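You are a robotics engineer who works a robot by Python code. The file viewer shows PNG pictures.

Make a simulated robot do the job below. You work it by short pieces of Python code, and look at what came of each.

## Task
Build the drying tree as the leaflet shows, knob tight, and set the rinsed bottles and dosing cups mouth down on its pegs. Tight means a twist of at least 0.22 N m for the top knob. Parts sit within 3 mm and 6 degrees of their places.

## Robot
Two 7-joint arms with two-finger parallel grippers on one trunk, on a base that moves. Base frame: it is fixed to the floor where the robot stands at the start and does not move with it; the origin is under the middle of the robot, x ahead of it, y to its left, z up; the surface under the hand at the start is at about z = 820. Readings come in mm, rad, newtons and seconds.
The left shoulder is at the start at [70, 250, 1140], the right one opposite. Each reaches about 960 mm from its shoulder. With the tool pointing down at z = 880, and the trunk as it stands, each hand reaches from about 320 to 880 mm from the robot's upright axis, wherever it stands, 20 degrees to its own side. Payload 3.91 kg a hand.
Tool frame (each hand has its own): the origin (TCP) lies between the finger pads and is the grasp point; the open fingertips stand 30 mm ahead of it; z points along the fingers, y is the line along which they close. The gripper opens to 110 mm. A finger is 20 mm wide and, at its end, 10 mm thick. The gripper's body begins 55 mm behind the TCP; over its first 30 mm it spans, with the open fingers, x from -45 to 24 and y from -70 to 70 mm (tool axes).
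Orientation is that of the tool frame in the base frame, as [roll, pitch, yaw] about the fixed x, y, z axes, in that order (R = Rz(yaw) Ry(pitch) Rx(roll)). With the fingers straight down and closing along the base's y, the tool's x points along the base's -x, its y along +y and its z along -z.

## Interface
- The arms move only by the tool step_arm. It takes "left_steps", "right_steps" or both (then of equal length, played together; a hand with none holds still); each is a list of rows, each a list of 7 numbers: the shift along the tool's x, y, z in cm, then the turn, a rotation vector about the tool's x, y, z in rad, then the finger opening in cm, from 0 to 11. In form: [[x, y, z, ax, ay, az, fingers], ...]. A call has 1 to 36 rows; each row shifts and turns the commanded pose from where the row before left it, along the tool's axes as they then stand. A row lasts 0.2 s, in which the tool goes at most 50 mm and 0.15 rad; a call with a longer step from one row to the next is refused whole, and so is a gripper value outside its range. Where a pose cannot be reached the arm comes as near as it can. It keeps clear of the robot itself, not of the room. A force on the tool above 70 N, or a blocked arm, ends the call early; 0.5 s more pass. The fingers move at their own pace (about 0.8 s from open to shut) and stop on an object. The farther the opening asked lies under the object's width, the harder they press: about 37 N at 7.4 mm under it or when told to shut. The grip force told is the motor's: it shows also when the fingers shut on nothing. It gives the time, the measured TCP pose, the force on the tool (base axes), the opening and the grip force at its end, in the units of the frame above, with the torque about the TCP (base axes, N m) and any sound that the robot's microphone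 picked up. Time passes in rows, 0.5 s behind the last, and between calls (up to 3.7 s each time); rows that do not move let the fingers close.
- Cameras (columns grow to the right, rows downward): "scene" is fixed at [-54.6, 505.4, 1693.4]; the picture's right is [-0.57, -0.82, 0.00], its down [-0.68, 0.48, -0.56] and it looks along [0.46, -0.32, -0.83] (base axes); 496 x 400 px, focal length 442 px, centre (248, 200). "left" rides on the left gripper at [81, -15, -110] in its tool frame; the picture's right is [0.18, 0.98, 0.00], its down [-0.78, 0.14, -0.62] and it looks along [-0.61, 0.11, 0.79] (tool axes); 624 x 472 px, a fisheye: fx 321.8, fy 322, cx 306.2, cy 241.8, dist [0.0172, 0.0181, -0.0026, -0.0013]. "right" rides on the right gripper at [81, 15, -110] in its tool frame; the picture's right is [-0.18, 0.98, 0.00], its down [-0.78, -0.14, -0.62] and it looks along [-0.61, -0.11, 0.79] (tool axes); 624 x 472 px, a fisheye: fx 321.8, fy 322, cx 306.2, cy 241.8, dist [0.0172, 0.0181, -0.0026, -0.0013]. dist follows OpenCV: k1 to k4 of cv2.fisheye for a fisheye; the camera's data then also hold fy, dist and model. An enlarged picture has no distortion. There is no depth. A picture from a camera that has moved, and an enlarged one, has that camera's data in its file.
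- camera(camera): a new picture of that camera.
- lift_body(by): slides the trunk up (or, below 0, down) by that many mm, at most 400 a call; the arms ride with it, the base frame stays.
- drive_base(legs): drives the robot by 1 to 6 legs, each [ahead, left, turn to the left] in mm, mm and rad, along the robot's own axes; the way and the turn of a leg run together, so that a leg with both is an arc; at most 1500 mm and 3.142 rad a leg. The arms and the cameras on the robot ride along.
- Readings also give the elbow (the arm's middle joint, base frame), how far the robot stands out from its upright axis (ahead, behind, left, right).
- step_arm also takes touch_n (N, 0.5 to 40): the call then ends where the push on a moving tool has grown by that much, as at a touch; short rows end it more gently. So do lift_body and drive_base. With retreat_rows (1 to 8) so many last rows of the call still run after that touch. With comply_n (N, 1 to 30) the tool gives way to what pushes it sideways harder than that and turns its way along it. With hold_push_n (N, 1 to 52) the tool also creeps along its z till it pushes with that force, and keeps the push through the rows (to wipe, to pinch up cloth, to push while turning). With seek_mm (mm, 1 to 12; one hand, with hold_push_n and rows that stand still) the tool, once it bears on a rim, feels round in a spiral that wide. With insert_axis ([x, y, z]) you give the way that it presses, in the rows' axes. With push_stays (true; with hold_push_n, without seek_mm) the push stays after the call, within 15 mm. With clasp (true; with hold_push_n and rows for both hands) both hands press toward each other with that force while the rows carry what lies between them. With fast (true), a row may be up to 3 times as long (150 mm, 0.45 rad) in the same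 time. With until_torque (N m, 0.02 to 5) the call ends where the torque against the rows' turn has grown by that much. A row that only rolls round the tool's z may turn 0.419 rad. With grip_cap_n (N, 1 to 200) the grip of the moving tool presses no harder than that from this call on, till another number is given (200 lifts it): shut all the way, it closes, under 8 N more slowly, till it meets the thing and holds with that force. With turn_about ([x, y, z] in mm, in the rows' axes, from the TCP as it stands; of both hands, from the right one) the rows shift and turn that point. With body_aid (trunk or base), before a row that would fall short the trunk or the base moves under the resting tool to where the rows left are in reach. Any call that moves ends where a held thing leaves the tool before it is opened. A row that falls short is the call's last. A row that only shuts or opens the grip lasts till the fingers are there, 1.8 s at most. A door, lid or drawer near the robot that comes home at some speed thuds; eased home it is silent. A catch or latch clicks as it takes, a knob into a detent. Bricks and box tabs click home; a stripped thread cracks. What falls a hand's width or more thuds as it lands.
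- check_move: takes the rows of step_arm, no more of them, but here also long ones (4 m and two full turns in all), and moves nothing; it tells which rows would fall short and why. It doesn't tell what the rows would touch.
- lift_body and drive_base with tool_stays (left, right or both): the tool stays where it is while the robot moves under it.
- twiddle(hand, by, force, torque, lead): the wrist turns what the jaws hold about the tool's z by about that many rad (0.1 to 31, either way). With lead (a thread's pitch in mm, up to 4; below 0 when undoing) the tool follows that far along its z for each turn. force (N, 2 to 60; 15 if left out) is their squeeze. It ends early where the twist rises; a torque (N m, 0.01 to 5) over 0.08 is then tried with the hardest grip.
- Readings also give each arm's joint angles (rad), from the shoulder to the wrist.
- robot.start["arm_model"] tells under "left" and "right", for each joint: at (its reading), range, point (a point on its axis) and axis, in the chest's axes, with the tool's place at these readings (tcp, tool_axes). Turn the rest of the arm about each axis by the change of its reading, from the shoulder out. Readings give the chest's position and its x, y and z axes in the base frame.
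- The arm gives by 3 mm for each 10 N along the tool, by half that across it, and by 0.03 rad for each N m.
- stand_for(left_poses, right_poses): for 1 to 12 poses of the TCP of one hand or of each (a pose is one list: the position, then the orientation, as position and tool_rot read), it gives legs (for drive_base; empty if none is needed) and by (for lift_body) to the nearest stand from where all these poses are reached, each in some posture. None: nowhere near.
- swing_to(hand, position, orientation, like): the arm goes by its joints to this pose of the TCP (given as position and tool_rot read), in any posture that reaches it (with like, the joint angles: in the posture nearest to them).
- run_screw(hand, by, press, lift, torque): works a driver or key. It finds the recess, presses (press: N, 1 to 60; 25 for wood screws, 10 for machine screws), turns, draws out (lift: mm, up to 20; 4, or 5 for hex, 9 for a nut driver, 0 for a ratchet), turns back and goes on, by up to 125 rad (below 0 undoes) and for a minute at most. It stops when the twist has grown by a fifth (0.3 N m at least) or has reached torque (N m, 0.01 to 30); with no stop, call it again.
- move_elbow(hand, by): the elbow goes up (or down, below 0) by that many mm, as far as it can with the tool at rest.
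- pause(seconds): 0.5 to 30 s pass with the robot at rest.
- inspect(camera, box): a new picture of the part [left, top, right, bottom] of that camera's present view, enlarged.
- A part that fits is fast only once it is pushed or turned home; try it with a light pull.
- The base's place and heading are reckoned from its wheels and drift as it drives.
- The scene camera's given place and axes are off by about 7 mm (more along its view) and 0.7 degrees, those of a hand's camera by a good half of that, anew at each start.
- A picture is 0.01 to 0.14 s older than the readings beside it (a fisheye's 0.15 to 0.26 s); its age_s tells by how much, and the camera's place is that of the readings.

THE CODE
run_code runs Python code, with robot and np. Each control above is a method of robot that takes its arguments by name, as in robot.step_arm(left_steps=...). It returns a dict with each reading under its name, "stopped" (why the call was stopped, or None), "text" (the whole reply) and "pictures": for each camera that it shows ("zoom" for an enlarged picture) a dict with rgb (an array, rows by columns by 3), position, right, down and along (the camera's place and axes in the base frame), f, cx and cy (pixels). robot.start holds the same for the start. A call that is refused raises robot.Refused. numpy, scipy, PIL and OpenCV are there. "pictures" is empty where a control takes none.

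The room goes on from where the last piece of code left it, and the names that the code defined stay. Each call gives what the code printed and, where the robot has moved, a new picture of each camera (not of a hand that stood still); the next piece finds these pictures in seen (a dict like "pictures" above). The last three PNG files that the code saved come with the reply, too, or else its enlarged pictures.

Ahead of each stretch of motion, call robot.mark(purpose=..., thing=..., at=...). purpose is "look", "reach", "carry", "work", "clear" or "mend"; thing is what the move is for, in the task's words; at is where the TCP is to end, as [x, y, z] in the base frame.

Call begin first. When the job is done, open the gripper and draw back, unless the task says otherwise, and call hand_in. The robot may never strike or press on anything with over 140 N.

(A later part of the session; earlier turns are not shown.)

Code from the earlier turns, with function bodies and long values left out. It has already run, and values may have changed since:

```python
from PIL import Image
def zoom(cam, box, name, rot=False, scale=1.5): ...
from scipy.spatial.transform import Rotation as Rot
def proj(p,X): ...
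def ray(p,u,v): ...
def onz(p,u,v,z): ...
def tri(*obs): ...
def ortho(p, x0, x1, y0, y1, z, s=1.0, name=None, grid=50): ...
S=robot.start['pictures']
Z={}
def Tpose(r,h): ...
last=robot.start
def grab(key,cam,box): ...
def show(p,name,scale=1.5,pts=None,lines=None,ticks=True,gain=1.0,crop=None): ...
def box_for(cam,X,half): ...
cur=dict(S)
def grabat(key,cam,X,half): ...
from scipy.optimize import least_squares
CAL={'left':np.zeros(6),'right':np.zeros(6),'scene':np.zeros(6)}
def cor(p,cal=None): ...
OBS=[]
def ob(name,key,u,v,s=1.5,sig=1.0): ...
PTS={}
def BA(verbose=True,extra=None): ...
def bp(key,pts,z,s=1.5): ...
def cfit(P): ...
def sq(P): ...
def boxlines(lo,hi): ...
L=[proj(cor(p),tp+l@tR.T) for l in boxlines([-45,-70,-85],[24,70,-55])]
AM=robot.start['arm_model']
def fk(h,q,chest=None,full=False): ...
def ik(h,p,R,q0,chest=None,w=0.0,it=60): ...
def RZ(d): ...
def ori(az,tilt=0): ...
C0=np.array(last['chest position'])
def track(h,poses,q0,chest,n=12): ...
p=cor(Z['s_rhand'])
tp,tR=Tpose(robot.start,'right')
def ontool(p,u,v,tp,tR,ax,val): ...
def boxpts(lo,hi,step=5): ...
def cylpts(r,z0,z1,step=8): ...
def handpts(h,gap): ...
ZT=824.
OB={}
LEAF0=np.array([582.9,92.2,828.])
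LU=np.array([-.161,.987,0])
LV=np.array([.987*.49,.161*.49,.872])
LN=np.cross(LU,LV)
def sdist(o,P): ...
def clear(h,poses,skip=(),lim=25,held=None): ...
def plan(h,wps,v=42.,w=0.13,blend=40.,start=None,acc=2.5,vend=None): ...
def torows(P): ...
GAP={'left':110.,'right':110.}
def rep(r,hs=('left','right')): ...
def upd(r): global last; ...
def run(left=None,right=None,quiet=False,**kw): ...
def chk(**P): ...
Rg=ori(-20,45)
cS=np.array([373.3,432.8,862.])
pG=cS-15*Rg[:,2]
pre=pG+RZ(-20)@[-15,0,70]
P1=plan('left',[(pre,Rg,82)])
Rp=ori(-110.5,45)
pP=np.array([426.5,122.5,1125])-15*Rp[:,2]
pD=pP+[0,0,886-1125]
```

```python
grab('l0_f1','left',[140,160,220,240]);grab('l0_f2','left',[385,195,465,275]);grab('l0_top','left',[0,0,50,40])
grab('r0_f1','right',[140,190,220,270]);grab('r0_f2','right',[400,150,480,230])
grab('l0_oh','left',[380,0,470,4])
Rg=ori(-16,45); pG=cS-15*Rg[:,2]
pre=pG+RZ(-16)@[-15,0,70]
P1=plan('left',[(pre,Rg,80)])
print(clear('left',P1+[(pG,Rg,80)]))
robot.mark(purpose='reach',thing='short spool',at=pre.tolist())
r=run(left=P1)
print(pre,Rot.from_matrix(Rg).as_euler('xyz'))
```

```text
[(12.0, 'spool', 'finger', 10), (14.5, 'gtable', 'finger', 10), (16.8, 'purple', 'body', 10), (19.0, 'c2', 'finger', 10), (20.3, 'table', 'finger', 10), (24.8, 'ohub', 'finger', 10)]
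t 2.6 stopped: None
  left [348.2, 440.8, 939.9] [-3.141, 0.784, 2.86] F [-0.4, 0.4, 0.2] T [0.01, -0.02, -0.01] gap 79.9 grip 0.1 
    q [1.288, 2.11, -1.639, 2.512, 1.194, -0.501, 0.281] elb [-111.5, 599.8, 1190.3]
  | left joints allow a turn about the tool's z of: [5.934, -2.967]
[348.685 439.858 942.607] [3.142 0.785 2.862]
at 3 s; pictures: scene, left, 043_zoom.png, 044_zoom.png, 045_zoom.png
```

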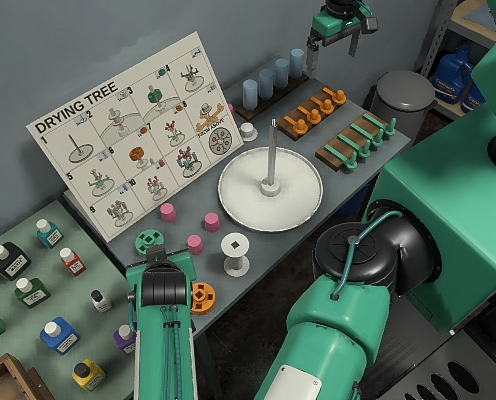

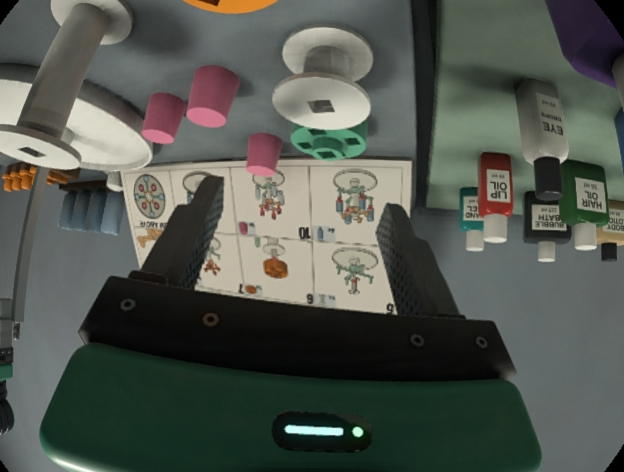

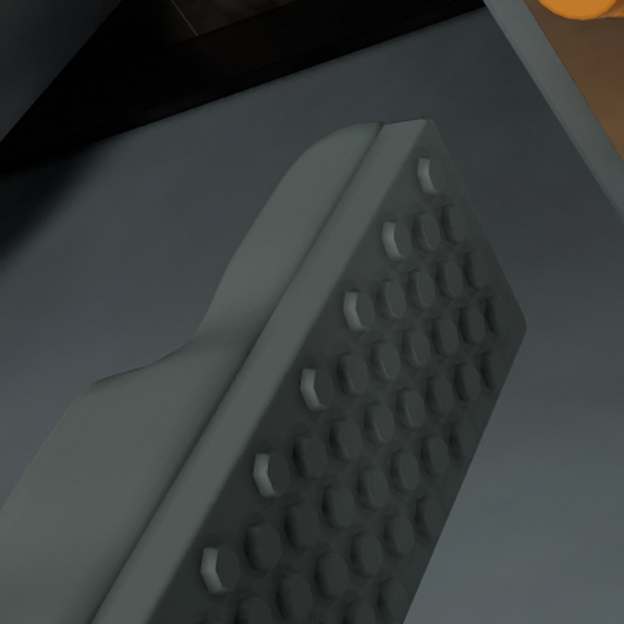

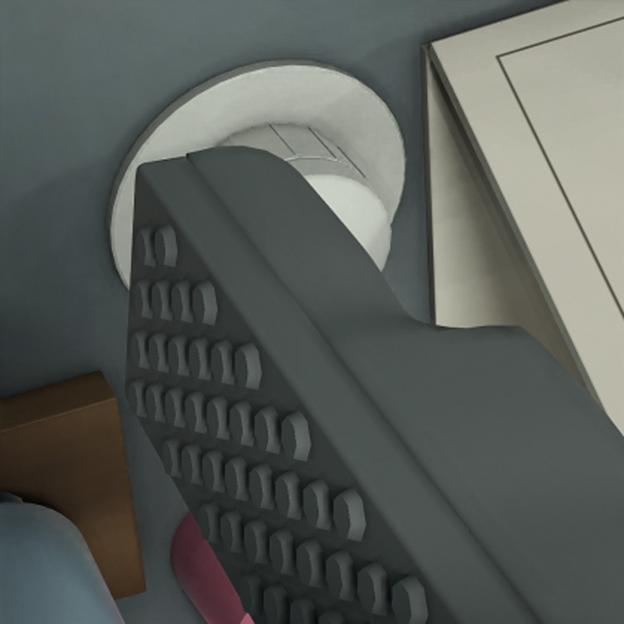

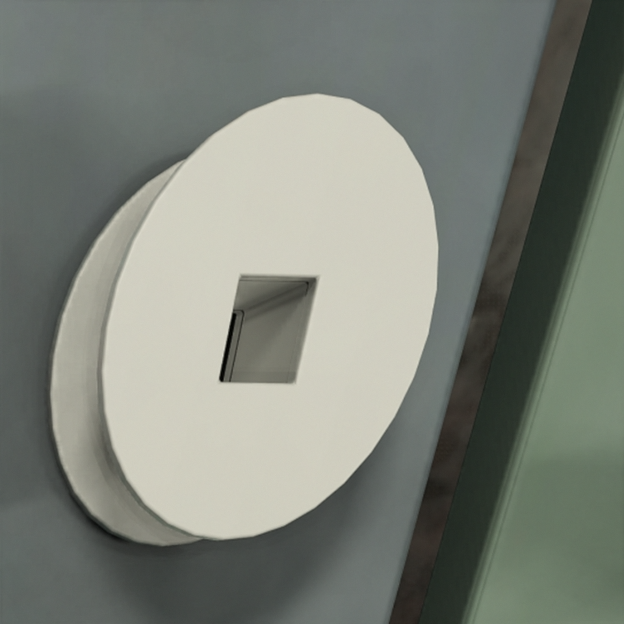

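```python
p=grab('s_leafA','scene',[25,60,160,190]); show(p,'a.png',2)
show(grab('l1_sp','left',[255,15,390,165]),'b.png')
show(grab('s_parts','scene',[125,195,265,320]),'c.png',2)
```

```text
at 3 s; pictures: a.png, b.png, c.png
```

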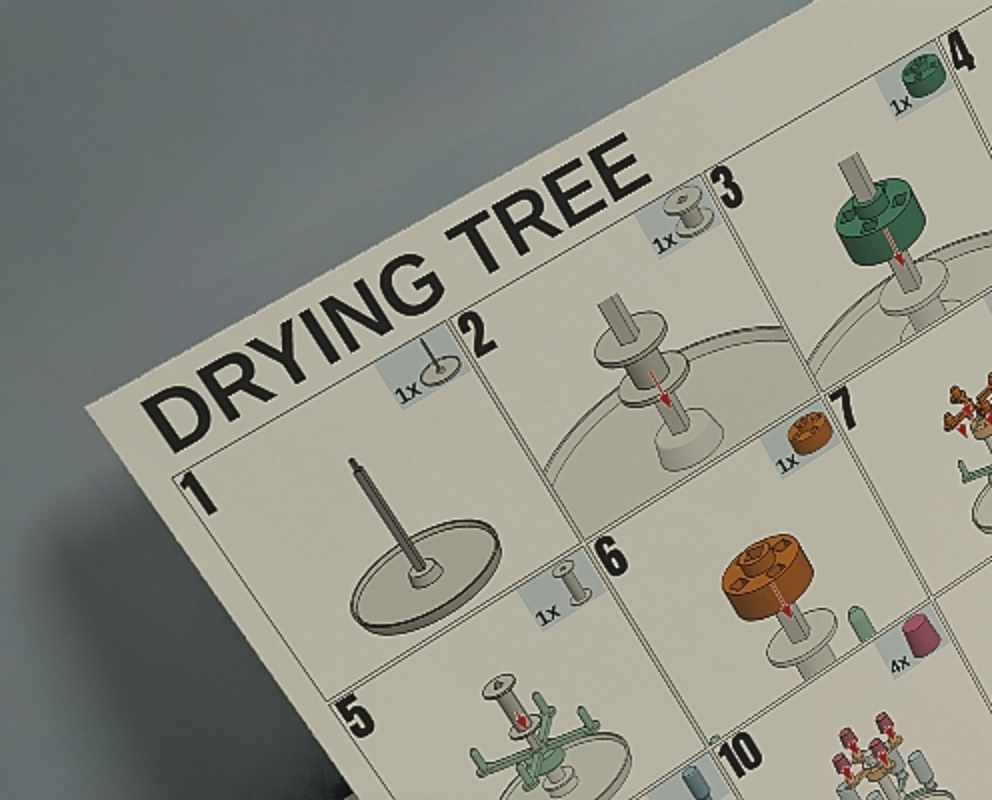

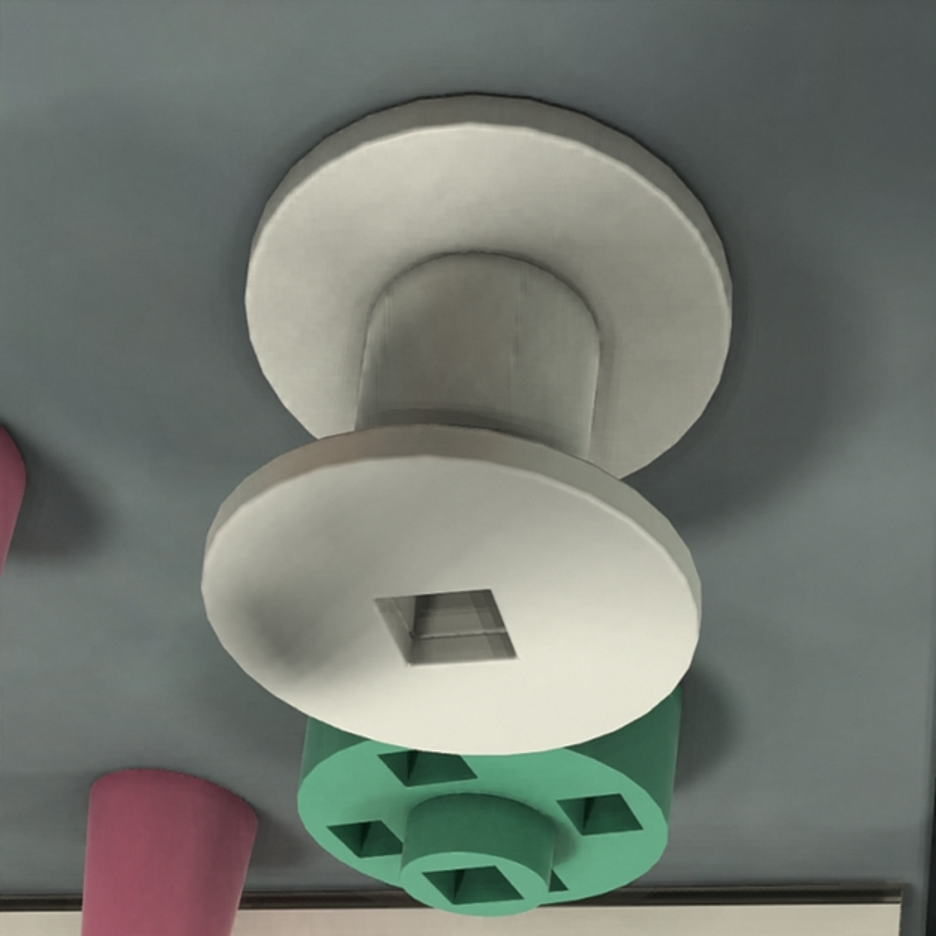

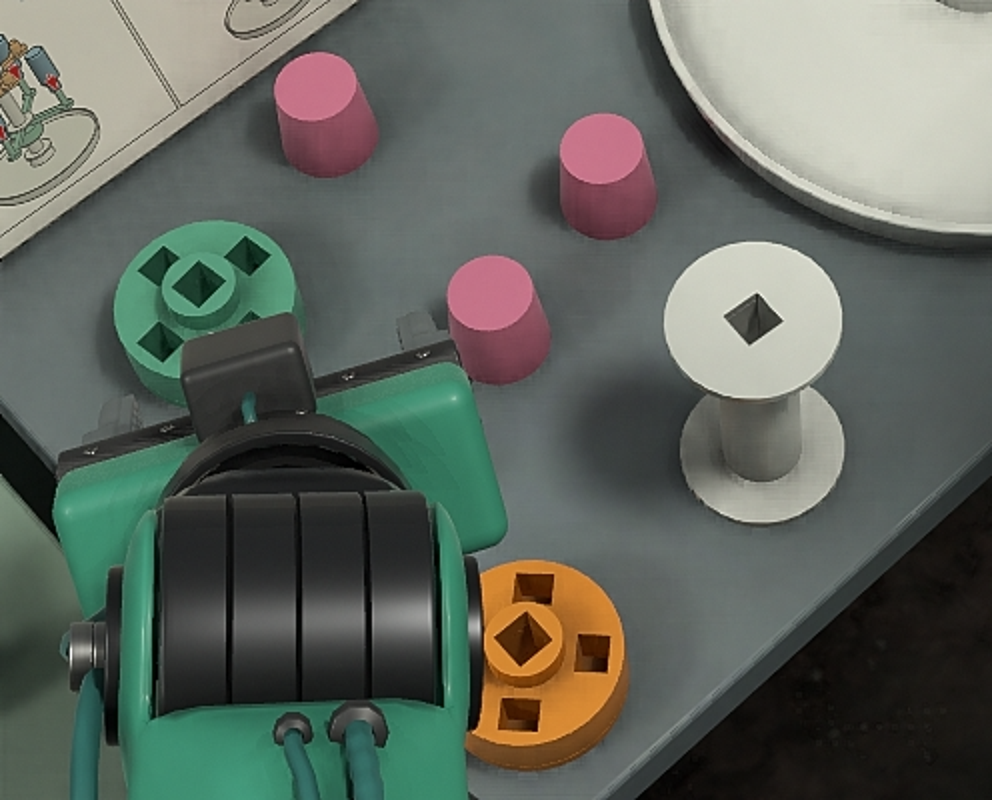

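```python
show(grab('l1_pole','left',[0,160,110,350]),'a.png')
show(grab('l1_leaf','left',[200,140,420,330]),'b.png')
show(grab('l1_ls','left',[0,60,130,210]),'c.png')
```

```text
at 3 s; pictures: a.png, b.png, c.png
```

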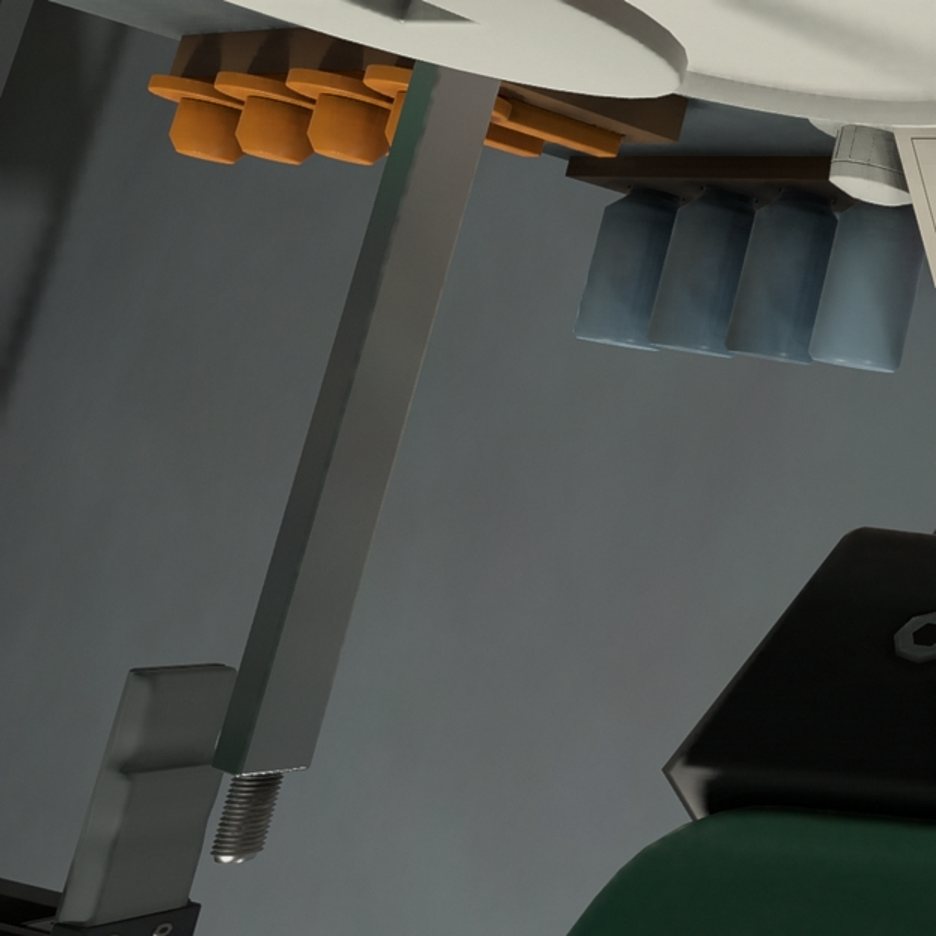

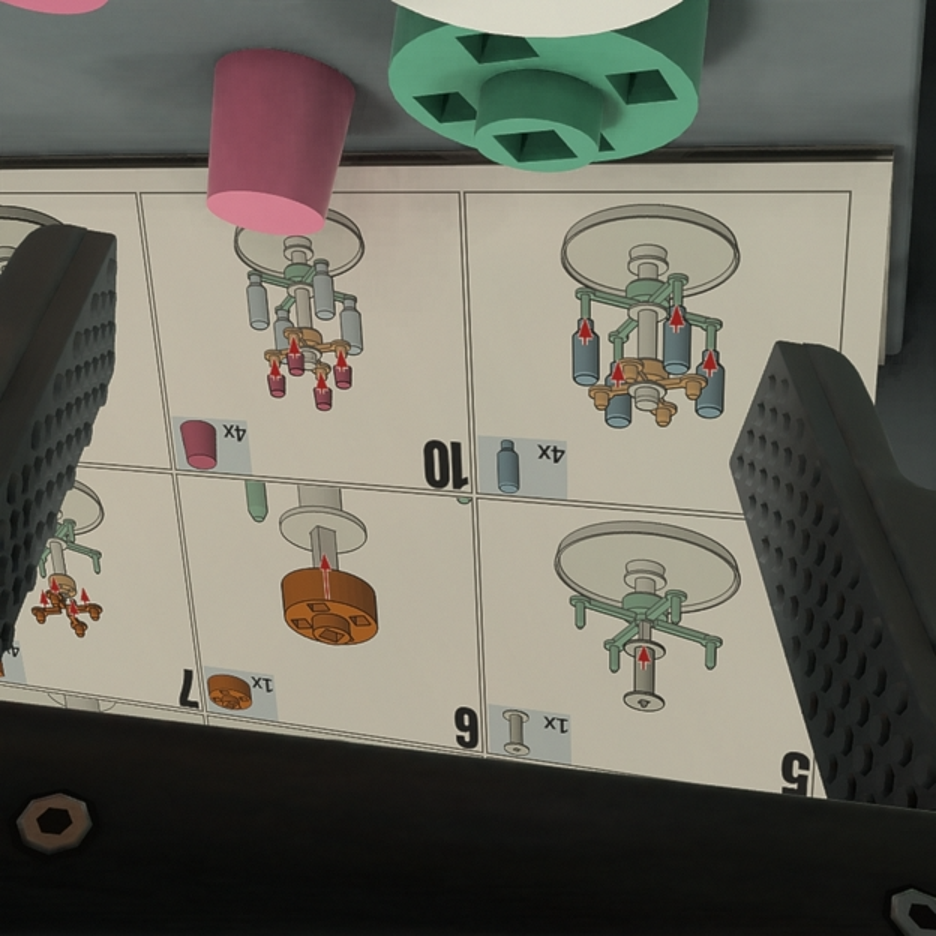

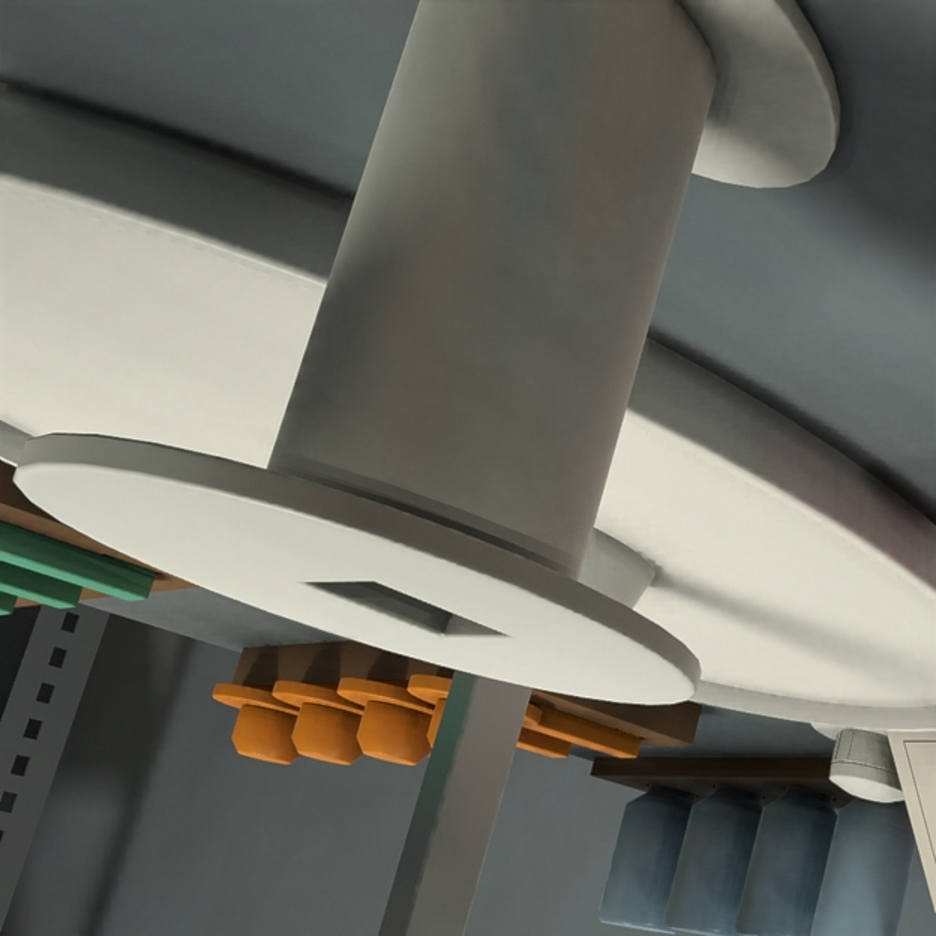

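```python
def obs(key,s=1.5,**d):
    for n,(u,v) in d.items(): ob(n,key,u,v,s)
obs('l_sp',sNR=(459,316),sNL=(558,316),sFL=(529,450),sFR=(434,448))
obs('l1_sp',sNR=(374,599),sNL=(491,589),sFL=(518,659),sFR=(408,665),hNR=(421,872),hNL=(495,865),hFL=(524,902),hlNR=(556,801),hlNL=(620,793),hlFL=(644,829),hlFR=(582,836),hrNR=(326,826),hrNL=(380,820),hrFR=(358,857),hnNR=(378,756),hnFL=(477,778),hnFR=(406,785))
obs('l_hub',hNR=(401,441),hNL=(525,422),hFL=(517,560),hFR=(396,578),hlNR=(582,402),hlNL=(680,387),hlFL=(668,517),hlFR=(573,532),hrNR=(202,463),hrNL=(298,448),hrFL=(295,574),hrFR=(201,589),hnNR=(390,218),hnFL=(502,316),hnFR=(385,334))
obs('s_parts',2,hFR=(200,260),hNR=(224,286),hNL=(197,308),hFL=(173,283),hrFR=(247,236),hrNR=(270,259),hlFR=(160,321),hlNL=(157,365),hlFL=(135,341),wFR=(757,293),wNR=(783,321),wNL=(749,345),wFL=(724,317))
obs('l1_ls',wNR=(303,583),wNL=(376,581),wFL=(513,637),wFR=(441,633))
obs('l1_pole',pNR=(212,767),pNL=(241,774),pFL=(308,768),LC=(895,128),O1=(680,143))
obs('l1_leaf',L02=(139,193),L03=(462,192),L12=(174,472),L13=(475,496),L22=(206,718),L23=(484,755))
obs('s_leafA',2,L23=(583,542),L22=(822,393),L12=(931,597),L13=(711,737))
BA()
grab('l1_f1','left',[165,160,245,240]);grab('l1_f2','left',[355,190,435,270])
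def fingerlines(p,gap):
    L=[]
    for s in(1,-1):
        q=np.array([[10,s*gap/2,-10],[10,s*gap/2,30],[-10,s*gap/2,30],[-10,s*gap/2,-10]]); L.append(proj(cor(p),p['tp']+q@p['tR'].T))
    return L
def mont(ims,name,cols=2):
    w=max(i.width for i in ims);h=max(i.height for i in ims); M=Image.new('RGB',(w*cols,h*((len(ims)+cols-1)//cols)))
    for k,i in enumerate(ims): M.paste(i,((k%cols)*w,(k//cols)*h))
    M.save(name)
mont([show(Z[k],None,1,lines=fingerlines(Z[k],110),gain=1.6) for k in('l0_f1','l0_f2')],'a.png')
mont([show(Z[k],None,1,lines=fingerlines(Z[k],80),gain=1.6) for k in('l1_f1','l1_f2')],'b.png')
mont([show(Z[k],None,1,lines=fingerlines(Z[k],110),gain=1.6) for k in('r0_f1','r0_f2')],'c.png')
```

```text
left [ 1.91 -0.29 -1.9 ] [-0.09  0.41  0.37] sd [1.28 1.72 1.61] [0.06 0.15 0.11]
right [-1.5  -0.    2.97] [-0.3  -0.12  0.22] sd [1.42 2.   1.56] [0.1  0.15 0.11]
scene [-6.09  2.13  7.33] [ 0.69 -0.45  0.67] sd [3.14 2.69 3.5 ] [0.08 0.15 0.14]
G1 [448.7 -34.1 840.6] [2.3, 0.6, 0.0, 1.3]
G2 [378.  -44.9 840.8] [0.4, 0.5, 1.0]
G3 [ 481.7 -238.1  840. ] [0.3, 0.2]
G4 [ 411.  -249.6  840.3] [0.4, 0.2]
G1b [448.7 -34.8 820.4] [1.1, 0.3, 1.6]
G2b [377.8 -45.2 821.5] [0.8, 0.7]
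O1 [587.3 -11.4 839.8] [1.7, 0.2, 1.2, 1.4]
O2 [516.3 -22.5 840.7] [0.8, 0.3, 0.7]
O2b [516.1 -22.3 821.6] [0.5, 0.3, 0.1]
O3 [ 620.4 -216.6  839.4] [0.5, 0.2, 0.4]
P1 [527.7 -46.9 872.4] [1.1, 0.5, 0.4]
P2 [535.3 -97.1 873. ] [1.0, 0.1, 0.5]
P3 [ 543.9 -149.2  872.3] [1.1, 0.2, 0.9]
P4 [ 553.1 -202.5  870.6] [0.6, 0.4]
Q1 [361.7 -74.1 892.4] [0.7, 0.4]
Q2 [ 370.2 -125.3  892.3] [0.2, 0.1]
Q3 [ 378.4 -176.1  892.6] [0.5, 0.2]
Q4 [ 386.5 -226.7  893.5] [0.1, 0.1]
stud [ 426.5  122.6 1071.2] [0.3, 1.0, 2.2]
LC [583.   94.3 828. ] [0.7, 1.8, 1.3, 0.9, 3.2]
pNL [ 420.1  127.4 1050.6] [0.1, 0.8, 0.2, 0.5]
pNR [ 421.8  116.5 1050.8] [1.1, 1.1, 0.2, 1.9]
pFL [ 430.6  129.2 1050.8] [0.3, 0.6, 0.3]
L11 [615.3 212.9 903.6] [0.2, 0.2]
L12 [597.5 308.3 908.6] [0.4, 1.3, 0.5, 0.5]
L13 [580.5 408.7 910.8] [0.5, 1.1, 2.7, 5.4]
L22 [640.7 314.7 985.3] [0.9, 1.4, 3.4, 0.3]
L23 [624.4 415.  986.1] [1.2, 0.6, 0.4]
L01 [569.7 202.1 833.8] [0.2, 0.2]
L02 [554.4 302.  833. ] [0.5, 0.5, 0.3]
L03 [539.1 401.8 833. ] [1.0, 0.3, 0.2]
sNR [367.3 429.5 862. ] [0.5, 0.4]
sNL [365.  442.8 862.1] [0.3, 0.3]
sFL [378.4 445.  862.1] [0.4, 0.3]
sFR [380.5 431.7 861.9] [0.5, 0.4]
hNR [450.4 423.8 856.2] [0.5, 0.5, 2.8]
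hNL [446.3 436.4 856.4] [0.0, 0.1, 0.4]
hFL [458.9 440.3 857. ] [0.6, 0.1, 2.0]
hlNR [443.8 445.2 846.2] [0.7, 0.5]
hlNL [440.5 455.5 846.1] [0.2, 0.5, 2.5]
hlFL [452.6 459.3 846.1] [0.5, 0.3, 1.0]
hlFR [455.9 449.1 846.1] [0.5, 0.2, 1.0]
hrNR [456.9 405.1 845.8] [0.4, 0.4, 2.1]
hrNL [453.6 415.2 846. ] [0.2, 0.1]
hrFR [468.9 408.8 845.8] [0.1, 0.3, 1.0]
hnNR [431.5 418.  846.2] [0.9, 0.6]
hnFL [437.7 433.2 846.1] [0.5, 0.3]
hnFR [441.6 421.2 845.7] [0.1, 0.0]
hFR [463.  427.7 856.4] [0.2, 0.9]
wFR [313.5 294.1 916.7] [0.7, 0.2]
wNR [300.5 293.1 917.1] [0.5, 0.1]
wNL [299.4 306.4 917.1] [0.7, 0.1]
wFL [312.6 307.6 917.2] [0.2, 0.0]
at 3 s; pictures: a.png, b.png, c.png
```

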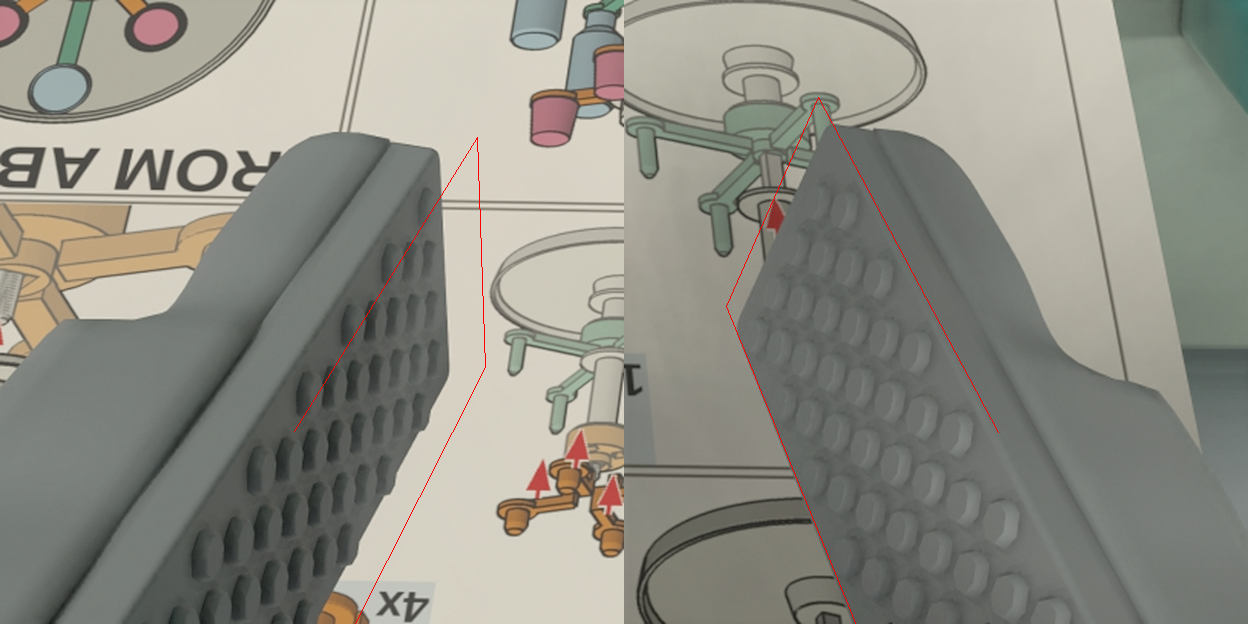

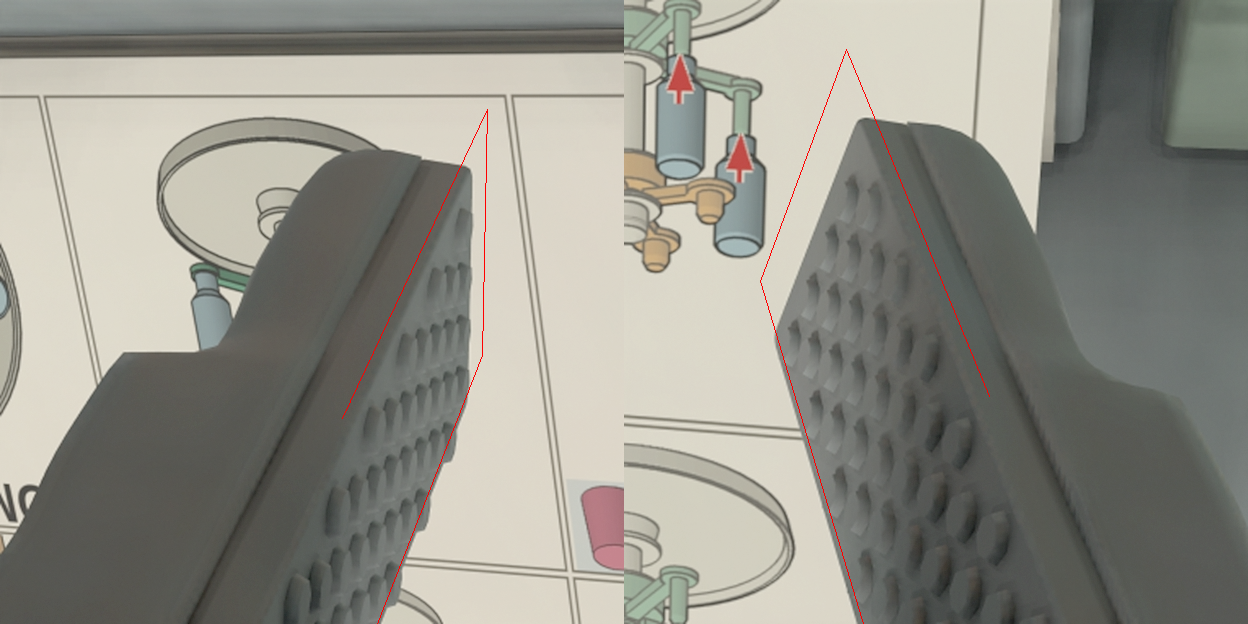

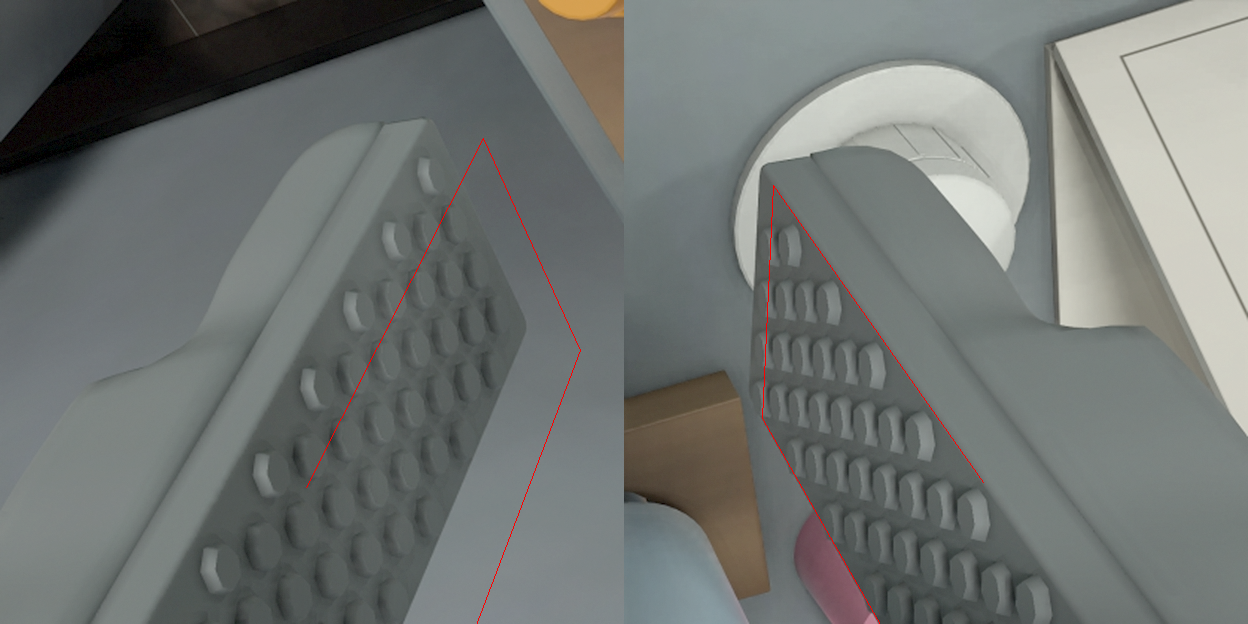

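```python
def camR(p): return np.array([p['right'],p['down'],p['along']]).T
for k in ('l0_f1','l1_f1','l1_sp','r0_f1'):
    p=Z[k]; print(k,p['tR'].T@(p['position']-p['tp']),'\n',(p['tR'].T@camR(p)).T.round(4).tolist(),p['position'])
p=dict(r['pictures']['left']); tp,tR=Tpose(r,'left'); print(tR.T@(p['position']-tp),(tR.T@camR(p)).T.round(4).tolist(),p['position'])
rr=robot.camera(camera='left'); print(rr['text'], rr['pictures']['left']['position'])
print(r['text'])
```

```text
l0_f1 [  81.429  -15.247 -110.083] 
 [[0.1804, 0.9836, -0.0034], [-0.7746, 0.14, -0.6169], [-0.6062, 0.114, 0.7871]] [ 434.1  323.3 1225.4]
l1_f1 [  78.166  -13.1   -110.28 ] 
 [[0.179, 0.9838, -0.0], [-0.7757, 0.1411, -0.6151], [-0.6051, 0.1101, 0.7884]] [216.6 465.3 962.8]
l1_sp [  78.166  -13.1   -110.28 ] 
 [[0.179, 0.9838, -0.0], [-0.7757, 0.1411, -0.6151], [-0.6051, 0.1101, 0.7884]] [216.6 465.3 962.8]
r0_f1 [  82.202   12.066 -109.15 ] 
 [[-0.1792, 0.9838, 0.0005], [-0.7757, -0.141, -0.6151], [-0.6051, -0.1106, 0.7885]] [ 412.8  -70.4 1192.9]
Traceback (most recent call last):
  File "code19", line 5, in <module>
    p=dict(r['pictures']['left']); tp,tR=Tpose(r,'left'); print(tR.T@(p['position']-tp),(tR.T@camR(p)).T.round(4).tolist(),p['position'])
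           ~~~~~~~~~~~~~^^^^^^^^
KeyError: 'left'
at 3 s; pictures: none, as the robot has not moved
```

```python
print(seen.keys(), r['pictures'].keys())
r2=robot.pause(seconds=0.5); print(r2['text'])
for h in('left','right'):
    p=robot.camera(camera=h)['pictures'][h]; tp,tR=Tpose(r2,h); print(h,tR.T@(p['position']-tp),(tR.T@camR(p)).T.round(4).tolist(),p['position'])
    print(fk(h,r2[h+'_joint angles'],r2['chest position'])[0])
```

```text
dict_keys(['scene', 'right', 'left']) dict_keys([])
clock: 3.2
left_position: [348.4, 440.7, 940.0]
left_tool_rot: [-3.141, 0.784, 2.86]
left_contact_force: [-0.3, 0.5, -0.1]
left_mean force: [0.03, 0.33, 0.33]
left_torque: [0.02, 0.01, 0.01]
left_finger_gap: 79.9
left_gripper_force: 0.1
left_joint angles: [1.288, 2.11, -1.639, 2.512, 1.194, -0.501, 0.283]
left_elbow: [-111.5, 599.8, 1190.3]
right_position: [494.9, -82.6, 1083.8]
right_tool_rot: [-3.139, -0.001, -3.141]
right_contact_force: [-0.4, 0.2, 0.7]
right_mean force: [-0.04, -0.06, -0.28]
right_torque: [0.0, 0.01, -0.02]
right_finger_gap: 110.1
right_gripper_force: 0.1
right_joint angles: [1.756, 0.548, -1.417, 1.929, -1.333, 1.747, -1.728]
right_elbow: [412.3, -440.4, 1206.6]
trunk travel left (down, up): [-575.0, 365.0]
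robot x, y, heading: [4.4, 0.9, -0.003]
stands out: [539.0, 290.0, 675.0, 511.0]
chest position: [2.0, 1.4, 1138.5]
chest axes: [[1.0, 0.0, -0.0022], [0.0, 1.0, -0.0011], [0.0022, 0.0011, 1.0]]
left [  78.166  -13.1   -110.28 ] [[0.1792, 0.9838, 0.0], [-0.7758, 0.1413, -0.615], [-0.605, 0.1102, 0.7885]] [216.8 465.2 962.9]
[345.213 439.862 943.679]
right [  82.102   12.265 -109.25 ] [[-0.1792, 0.9838, 0.0017], [-0.7763, -0.1403, -0.6145], [-0.6043, -0.1113, 0.7889]] [ 412.9  -70.1 1193.1]
[ 489.002  -85.128 1086.725]
at 3 s; pictures: scene
```

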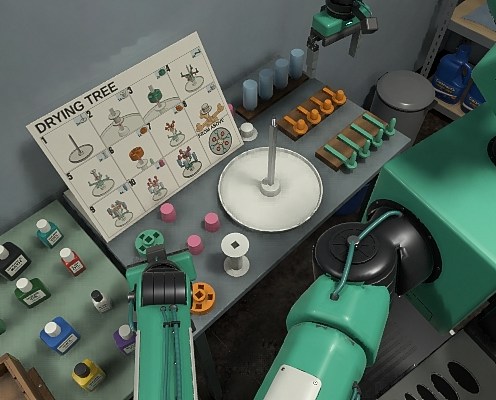

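```python
from scipy.sparse import lil_matrix
def mount(h):
    s=-1 if h=='left' else 1
    Rm=np.array([[-.1792*s,.9838,0],[-.7757,-.1411*s,-.6151],[-.6051,-.1102*s,.7884]]).T
    u,_,vt=np.linalg.svd(Rm); return np.array([81,15*s,-110.]),u@vt
MNT={h:mount(h) for h in('left','right')}
VIEW={}  # vid -> dict(d=6 vec, pos, read)
def register(p):
    if p['cam']=='scene': return
    h=p['cam']; t,Rm=MNT[h]; R=camR(p)@Rm.T; u,_,vt=np.linalg.svd(R); R=u@vt
    rd=(p['tp'],p['tR']) if 'rd' not in p else p['rd']; p['rd']=rd
    p['tR']=R; p['tp']=np.asarray(p['position'])-R@t
    for vid,v in VIEW.items():
        if v['cam']==h and np.linalg.norm(v['tp']-p['tp'])<0.7 and np.linalg.norm(v['tR']-R)<0.004 and np.linalg.norm(v['rd'][0]-rd[0])<0.7: p['vid']=vid; return
    vid=h[0]+str(len(VIEW)); VIEW[vid]=dict(cam=h,tp=p['tp'],tR=R,rd=rd,d=np.zeros(6)); p['vid']=vid
for k,p in Z.items(): register(p)
_grab=grab
def grab(key,cam,box):
    p=_grab(key,cam,box); register(p); return p
def tool(p,vd=None):
    d=(vd or {}).get(p['vid'],VIEW[p['vid']]['d'])
    return p['tp']+d[:3],Rot.from_rotvec(d[3:]).as_matrix()@p['tR']
def cor(p,cal=None,vd=None,frame='world'):
    c=(cal or CAL)[p['cam']]; q=dict(p)
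    if p['cam']=='scene':
        Rc=Rot.from_rotvec(c[3:]).as_matrix()@camR(p); q['position']=np.asarray(p['position'])+c[:3]
    else:
        t,Rm=MNT[p['cam']]; tp,tR=tool(p,vd) if frame=='world' else (np.zeros(3),np.eye(3))
        Rc=tR@Rot.from_rotvec(c[3:]).as_matrix()@Rm; q['position']=tp+tR@(t+c[:3])
    q['right'],q['down'],q['along']=Rc.T
    return q
FOB=[('l0_f1',439,150,1,-1,109.9),('l0_f1',449,378,-1,-1,109.9),('l0_f2',211,125,1,1,109.9),('l0_f2',113,325,-1,1,109.9),
('l1_f1',471,168,1,-1,79.9),('l1_f2',238,118,1,1,79.9),('l1_f2',151,335,-1,1,79.9),
('r0_f1',429,118,1,-1,110.1),('r0_f1',528,326,-1,-1,110.1),('r0_f2',139,164,1,1,110.1),('r0_f2',126,405,-1,1,110.1)]
LEVEL=[['G1','G2','G3','G4','O1','O2','O3'],['G1b','G2b','O2b'],['sNR','sNL','sFL','sFR'],['pNL','pNR','pFL'],['L01','L02','L03'],['L11','L12','L13'],['L22','L23']]
FP=np.array([10.,0.3,30.])
def BA(verbose=True,sv=1.0):
    global FP
    vk=lambda k: Z[k].get('vid','scene')
    names=[n for n in dict.fromkeys(o[0] for o in OBS) if len({vk(o[1]) for o in OBS if o[0]==n})>1]
    ob_=[o for o in OBS if o[0] in names]
    X0=[PTS[n] if n in PTS else tri(*[(cor(Z[o[1]]),o[2],o[3]) for o in ob_ if o[0]==n])[0] for n in names]
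    idx={n:i for i,n in enumerate(names)}
    keys=list(dict.fromkeys(o[1] for o in ob_)); vids=[v for v in dict.fromkeys(vk(k) for k in keys) if v!='scene']
    grp={k:(np.array([idx[o[0]] for o in ob_ if o[1]==k]),np.array([o[2:5] for o in ob_ if o[1]==k])) for k in keys}
    nv=len(vids); o_=21+6*nv
    def unpack(x): return {'left':x[:6],'right':x[6:12],'scene':x[12:18]},x[18:21],{v:x[21+6*i:27+6*i] for i,v in enumerate(vids)},x[o_:].reshape(-1,3)
    def res(x):
        cal,fp,vd,X=unpack(x); out=[]
        for k in keys:
            i,a=grp[k]; out.append(((proj(cor(Z[k],cal,vd),X[i])-a[:,:2])/a[:,2:3]).ravel())
        for k,u,v,sx,sy,g in FOB: out.append((proj(cor(Z[k],cal,frame='tool'),[sx*fp[0],sy*(g/2+fp[1]),fp[2]])-[u,v])/3)
        out+= [cal['left']/np.r_[[2.5]*3,[.006]*3],cal['right']/np.r_[[2.5]*3,[.006]*3],cal['scene']/np.r_[[6]*3,[.01]*3],(fp-[10,.3,30])/[.4,.5,.5]]
        for v in vids:
            V=VIEW[v]; out.append(vd[v]/np.r_[[sv]*3,[.002]*3]); out.append((V['tp']+vd[v][:3]-V['rd'][0])/2.0)
        for g in LEVEL:
            z=np.array([X[idx[n],2] for n in g if n in idx])
            if len(z)>1: out.append((z-z.mean())/0.4)
        return np.concatenate(out)
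    x0=np.r_[CAL['left'],CAL['right'],CAL['scene'],FP,np.ravel([VIEW[v]['d'] for v in vids]),np.ravel(X0)]
    s=least_squares(res,x0,loss='soft_l1',f_scale=2,x_scale=np.r_[[1,1,1,.003,.003,.003]*3,[1]*3,[1,1,1,.003,.003,.003]*nv,[1]*(3*len(names))],max_nfev=25)
    cal,FP,vd,X=unpack(s.x)
    for k in cal: CAL[k]=cal[k].copy()
    for n in names: PTS[n]=X[idx[n]]
    for v in vids: VIEW[v]['d']=vd[v].copy(); print(v,'d',vd[v][:3].round(1),np.degrees(vd[v][3:]).round(2),'true-read',(VIEW[v]['tp']+vd[v][:3]-VIEW[v]['rd'][0]).round(1))
    cov=np.linalg.inv(s.jac.T@s.jac); sd=np.sqrt(np.diag(cov)); print('finger',FP)
    for j,k in enumerate(('left','right','scene')): print(k,np.round(CAL[k][:3],2),np.round(np.degrees(CAL[k][3:]),2),'sd',np.round(sd[6*j:6*j+3],2),np.round(np.degrees(sd[6*j+3:6*j+6]),2))
    print('finger res',[(proj(cor(Z[k],frame='tool'),[sx*FP[0],sy*(g/2+FP[1]),FP[2]])-[u,v]).round(0).tolist() for k,u,v,sx,sy,g in FOB])
    for n in names:
        e=[round(float(np.linalg.norm(proj(cor(Z[o[1]]),PTS[n])-np.array(o[2:4]))),1) for o in ob_ if o[0]==n]
        if verbose is True or (verbose and n.startswith(verbose)) or max(e)>3: print(n,np.round(PTS[n],1),e)
BA()
```

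```text
r1 d [0.4 1.5 0.4] [ 0.05 -0.03 -0.08] true-read [-0.8 -1.5 -0.4]
l0 d [ 0.4 -0.3  0.2] [-0.07 -0.06 -0.02] true-read [ 0.2 -0.   0.4]
l2 d [-0.9 -0.8 -1.1] [-0.    0.1   0.03] true-read [1.4 0.5 1.1]
finger [ 9.756  1.098 29.756]
left [2.4  1.22 0.83] [0.08 0.25 0.22] sd [0.67 0.4  0.98] [0.11 0.15 0.09]
right [-2.2  -0.21  3.97] [ 0.07 -0.26  0.02] sd [0.66 0.5  0.92] [0.14 0.18 0.12]
scene [-7.03  5.17  2.63] [ 0.42 -0.58  0.75] sd [2.55 2.1  2.44] [0.1  0.15 0.11]
finger res [[-0.0, -0.0], [1.0, -1.0], [-4.0, -2.0], [1.0, 4.0], [0.0, -1.0], [0.0, -2.0], [1.0, 3.0], [0.0, 0.0], [-0.0, 2.0], [-1.0, 2.0], [0.0, -7.0]]
G1 [450.8 -34.7 839.2] [2.2, 0.5, 0.1, 1.3]
G2 [380.  -45.6 839.2] [0.5, 0.3, 0.8]
G3 [ 484.4 -239.2  839.2] [0.2, 0.1]
G4 [ 413.5 -251.   839.2] [0.7, 0.4]
G1b [450.9 -34.7 819.9] [1.3, 0.4, 1.6]
G2b [380.  -46.  819.9] [0.8, 0.7]
O1 [589.1 -11.7 839. ] [1.8, 0.2, 1.0, 0.6]
O2 [518.5 -23.  839.3] [0.9, 0.5, 0.5]
O2b [518.4 -22.9 820. ] [0.5, 0.6, 0.3]
O3 [ 623.2 -217.2  839.2] [0.3, 0.3, 0.4]
P1 [529.7 -47.1 871.4] [1.0, 0.4, 0.4]
P2 [537.5 -97.4 872.3] [0.9, 0.1, 0.5]
P3 [ 546.3 -149.7  871.7] [0.9, 0.2, 0.9]
P4 [ 555.9 -203.3  869.8] [0.4, 0.3]
Q1 [363.7 -74.6 891.1] [0.7, 0.5]
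Q2 [ 372.2 -125.9  891.3] [0.0, 0.0]
Q3 [ 380.5 -176.7  891.8] [0.2, 0.1]
Q4 [ 388.7 -227.5  892.9] [0.2, 0.1]
stud [ 427.4  123.5 1069.6] [0.2, 0.9, 2.1]
LC [585.   93.9 826.4] [0.5, 1.7, 1.0, 0.7, 2.1]
pNL [ 421.2  128.  1048.9] [0.4, 0.6, 0.0, 0.5]
pNR [ 422.9  117.1 1049.1] [0.9, 1.1, 0.1, 1.6]
pFL [ 431.6  130.  1049.1] [0.5, 0.6, 0.5]
L11 [614.9 211.1 906. ] [4.1, 2.4]
L12 [598.6 308.4 906.4] [0.7, 1.2, 0.2, 0.7]
L13 [581.4 409.  907.3] [1.1, 2.7, 1.2, 6.2]
L22 [641.6 315.4 983.2] [0.7, 1.4, 2.5, 0.4]
L23 [625.5 415.5 983.2] [1.9, 1.0, 0.5]
L01 [571.7 202.3 830.6] [0.9, 0.6]
L02 [555.6 301.6 830.5] [0.4, 0.7, 0.4]
L03 [540.2 401.4 830.3] [1.3, 0.5, 0.3]
sNR [368.4 429.1 859. ] [0.9, 0.7]
sNL [366.  442.4 859.1] [0.8, 0.7]
sFL [379.3 444.6 859. ] [0.0, 0.0]
sFR [381.5 431.3 858.9] [0.2, 0.2]
hNR [451.4 423.5 853.3] [0.4, 0.3, 2.7]
hNL [447.3 436.2 853.4] [0.2, 0.0, 0.5]
hFL [459.9 440.1 854.1] [0.4, 0.2, 2.1]
hlNR [444.8 444.9 843.2] [0.4, 0.3]
hlNL [441.5 455.1 843.1] [0.3, 0.3, 2.5]
hlFL [453.6 459.  843. ] [0.2, 0.1, 1.0]
hlFR [456.9 448.8 843.1] [0.2, 0.1, 1.0]
hrNR [457.9 404.8 843. ] [0.3, 0.2, 2.1]
hrNL [454.6 414.9 843.1] [0.6, 0.4]
hrFR [469.9 408.6 842.9] [0.6, 0.6, 0.9]
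hnNR [432.5 417.7 843.3] [0.7, 0.5]
hnFL [438.7 432.9 843.1] [0.7, 0.5]
hnFR [442.6 420.9 842.8] [0.3, 0.2]
hFR [464.  427.5 853.6] [0.2, 0.9]
wFR [314.5 294.1 914.4] [0.6, 0.1]
wNR [301.6 293.1 914.7] [0.3, 0.1]
wNL [300.5 306.4 914.7] [0.5, 0.1]
wFL [313.7 307.6 914.8] [0.4, 0.1]
at 3 s; pictures: none, as the robot has not moved
```

```python
ZT=819.6
OB.update(table=('box',500,100,9.3,260,400,780,ZT),gtable=('box',420,805,9.3,230,300,780,832),pole=('cyl',427.3,123.5,8.5,ZT,1070),tray=('cyl',427.3,123.5,127,ZT,836),
 spool=('cyl',373.8,436.9,28,ZT,859),ghub=('cyl',455.6,431.9,31,ZT,854),ohub=('cyl',283,404,31,ZT,854),lspool=('cyl',307.5,300.3,28,ZT,915),
 c1=('cyl',423,290,17.6,ZT,853),c2=('cyl',396,351,17.6,ZT,853),c3=('cyl',503,361,17.6,ZT,853),white=('cyl',381,575,17,ZT,897),purple=('cyl',279,553,26,ZT,912))
def est(h):
    p=dict(robot.camera(camera=h)['pictures'][h]); p['cam']=h; p['tp'],p['tR']=Tpose(last,h); register(p); cur[h]=p
    V=VIEW[p['vid']]
    if not V['d'].any(): V['d'][:3]=0.3*(V['rd'][0]-V['tp'])
    tp,tR=tool(p); return tp,tR,GAP[h]
cur['scene']=dict(S['scene'],cam='scene')
def box_for(cam,X,half):
    u,v=proj(cor(cur[cam]),X); return [u-half,v-half,u+half,v+half]
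def hold(P,g,n=1): return P+[(P[-1][0],P[-1][1],g)]*n
e=est('left'); print(e[0])
cS=np.array([373.8,436.9,857.]); pG=cS-15*Rg[:,2]
P=hold(plan('left',[(pG,Rg,72)],v=25,start=e),0)
print(clear('left',P[:-1],skip=('spool',)))
robot.mark(purpose='reach',thing='short spool',at=pG.tolist())
r=run(left=P,grip_cap_n=30)
e=est('left'); print(e[0],pG)
show(grab('l2_sp','left',[235,140,375,300]),'a.png')
```

```text
[349.793 441.194 941.092]
[(17.1, 'purple', 'body', 6), (17.3, 'gtable', 'finger', 6), (19.7, 'table', 'finger', 6), (23.3, 'c2', 'finger', 6), (24.8, 'ohub', 'finger', 6)]
t 7.5 stopped: None
  left [360.5, 437.7, 869.8] [3.135, 0.785, 2.86] F [-0.4, 0.2, -1.0] T [-0.02, 0.01, 0.02] gap 0.0 grip 29.1 
    q [1.403, 1.993, -1.946, 2.442, 0.791, -0.443, 0.531] elb [-79.1, 622.6, 1153.9]
  | left joints allow a turn about the tool's z of: [5.934, -3.142]
[360.818 437.199 871.044] [363.604 439.824 867.607]
at 7 s; pictures: scene, left, a.png
```

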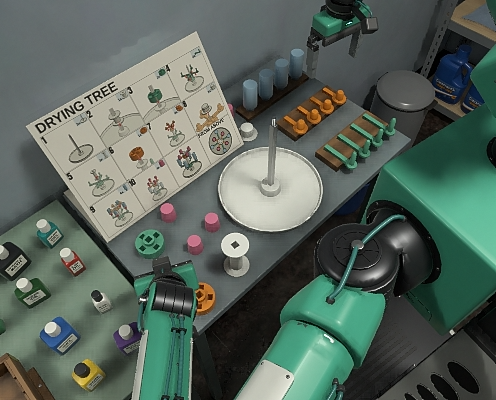

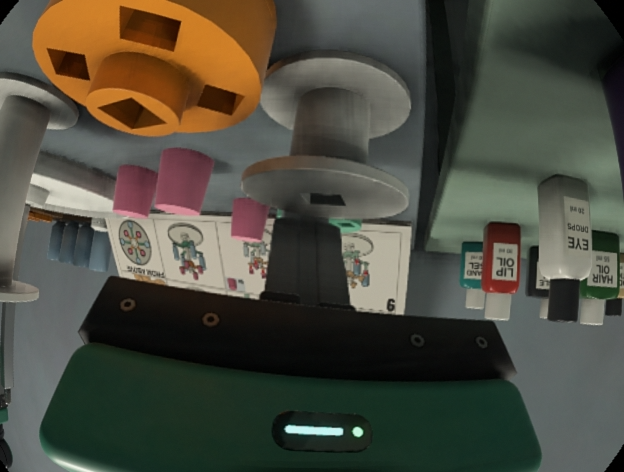

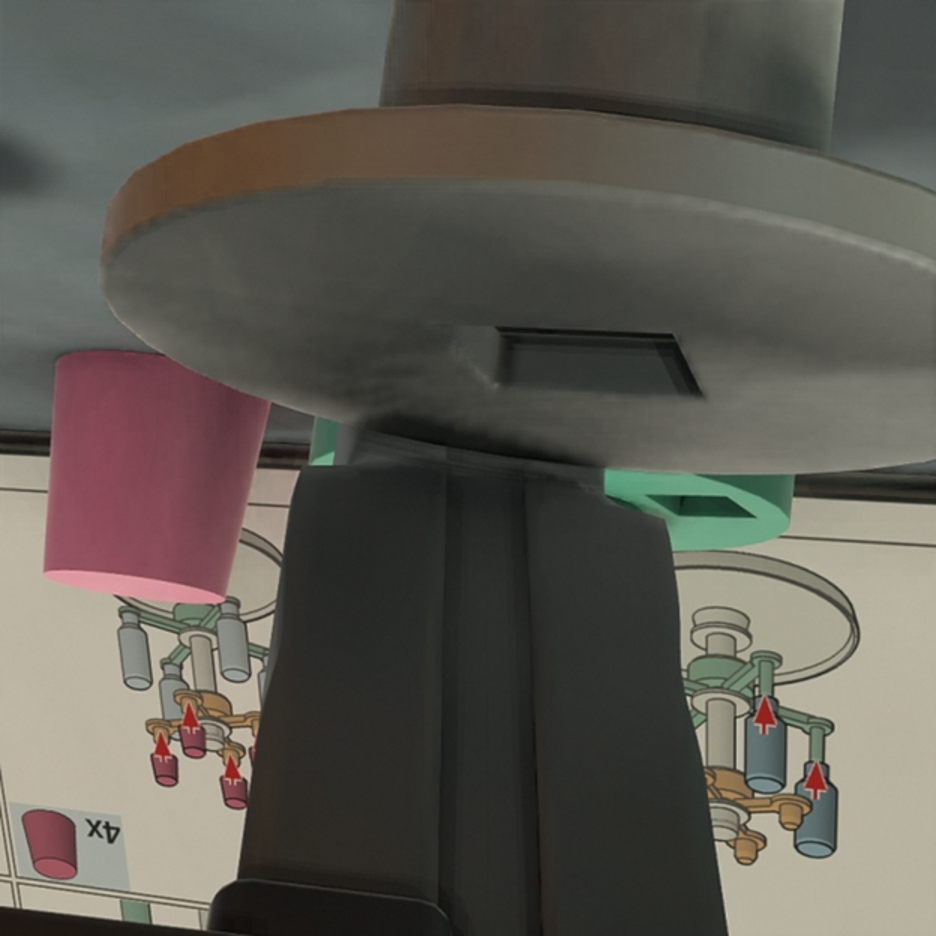

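```python
show(grab('l2_a','left',[225,30,425,235]),'a.png',gain=1.2)
show(grab('l2_b','left',[100,140,300,320]),'b.png')
show(grab('l2_c','left',[20,0,290,150]),'c.png')
grab('l2_pole','left',[0,220,110,400])
```

```text
at 7 s; pictures: a.png, b.png, c.png
```

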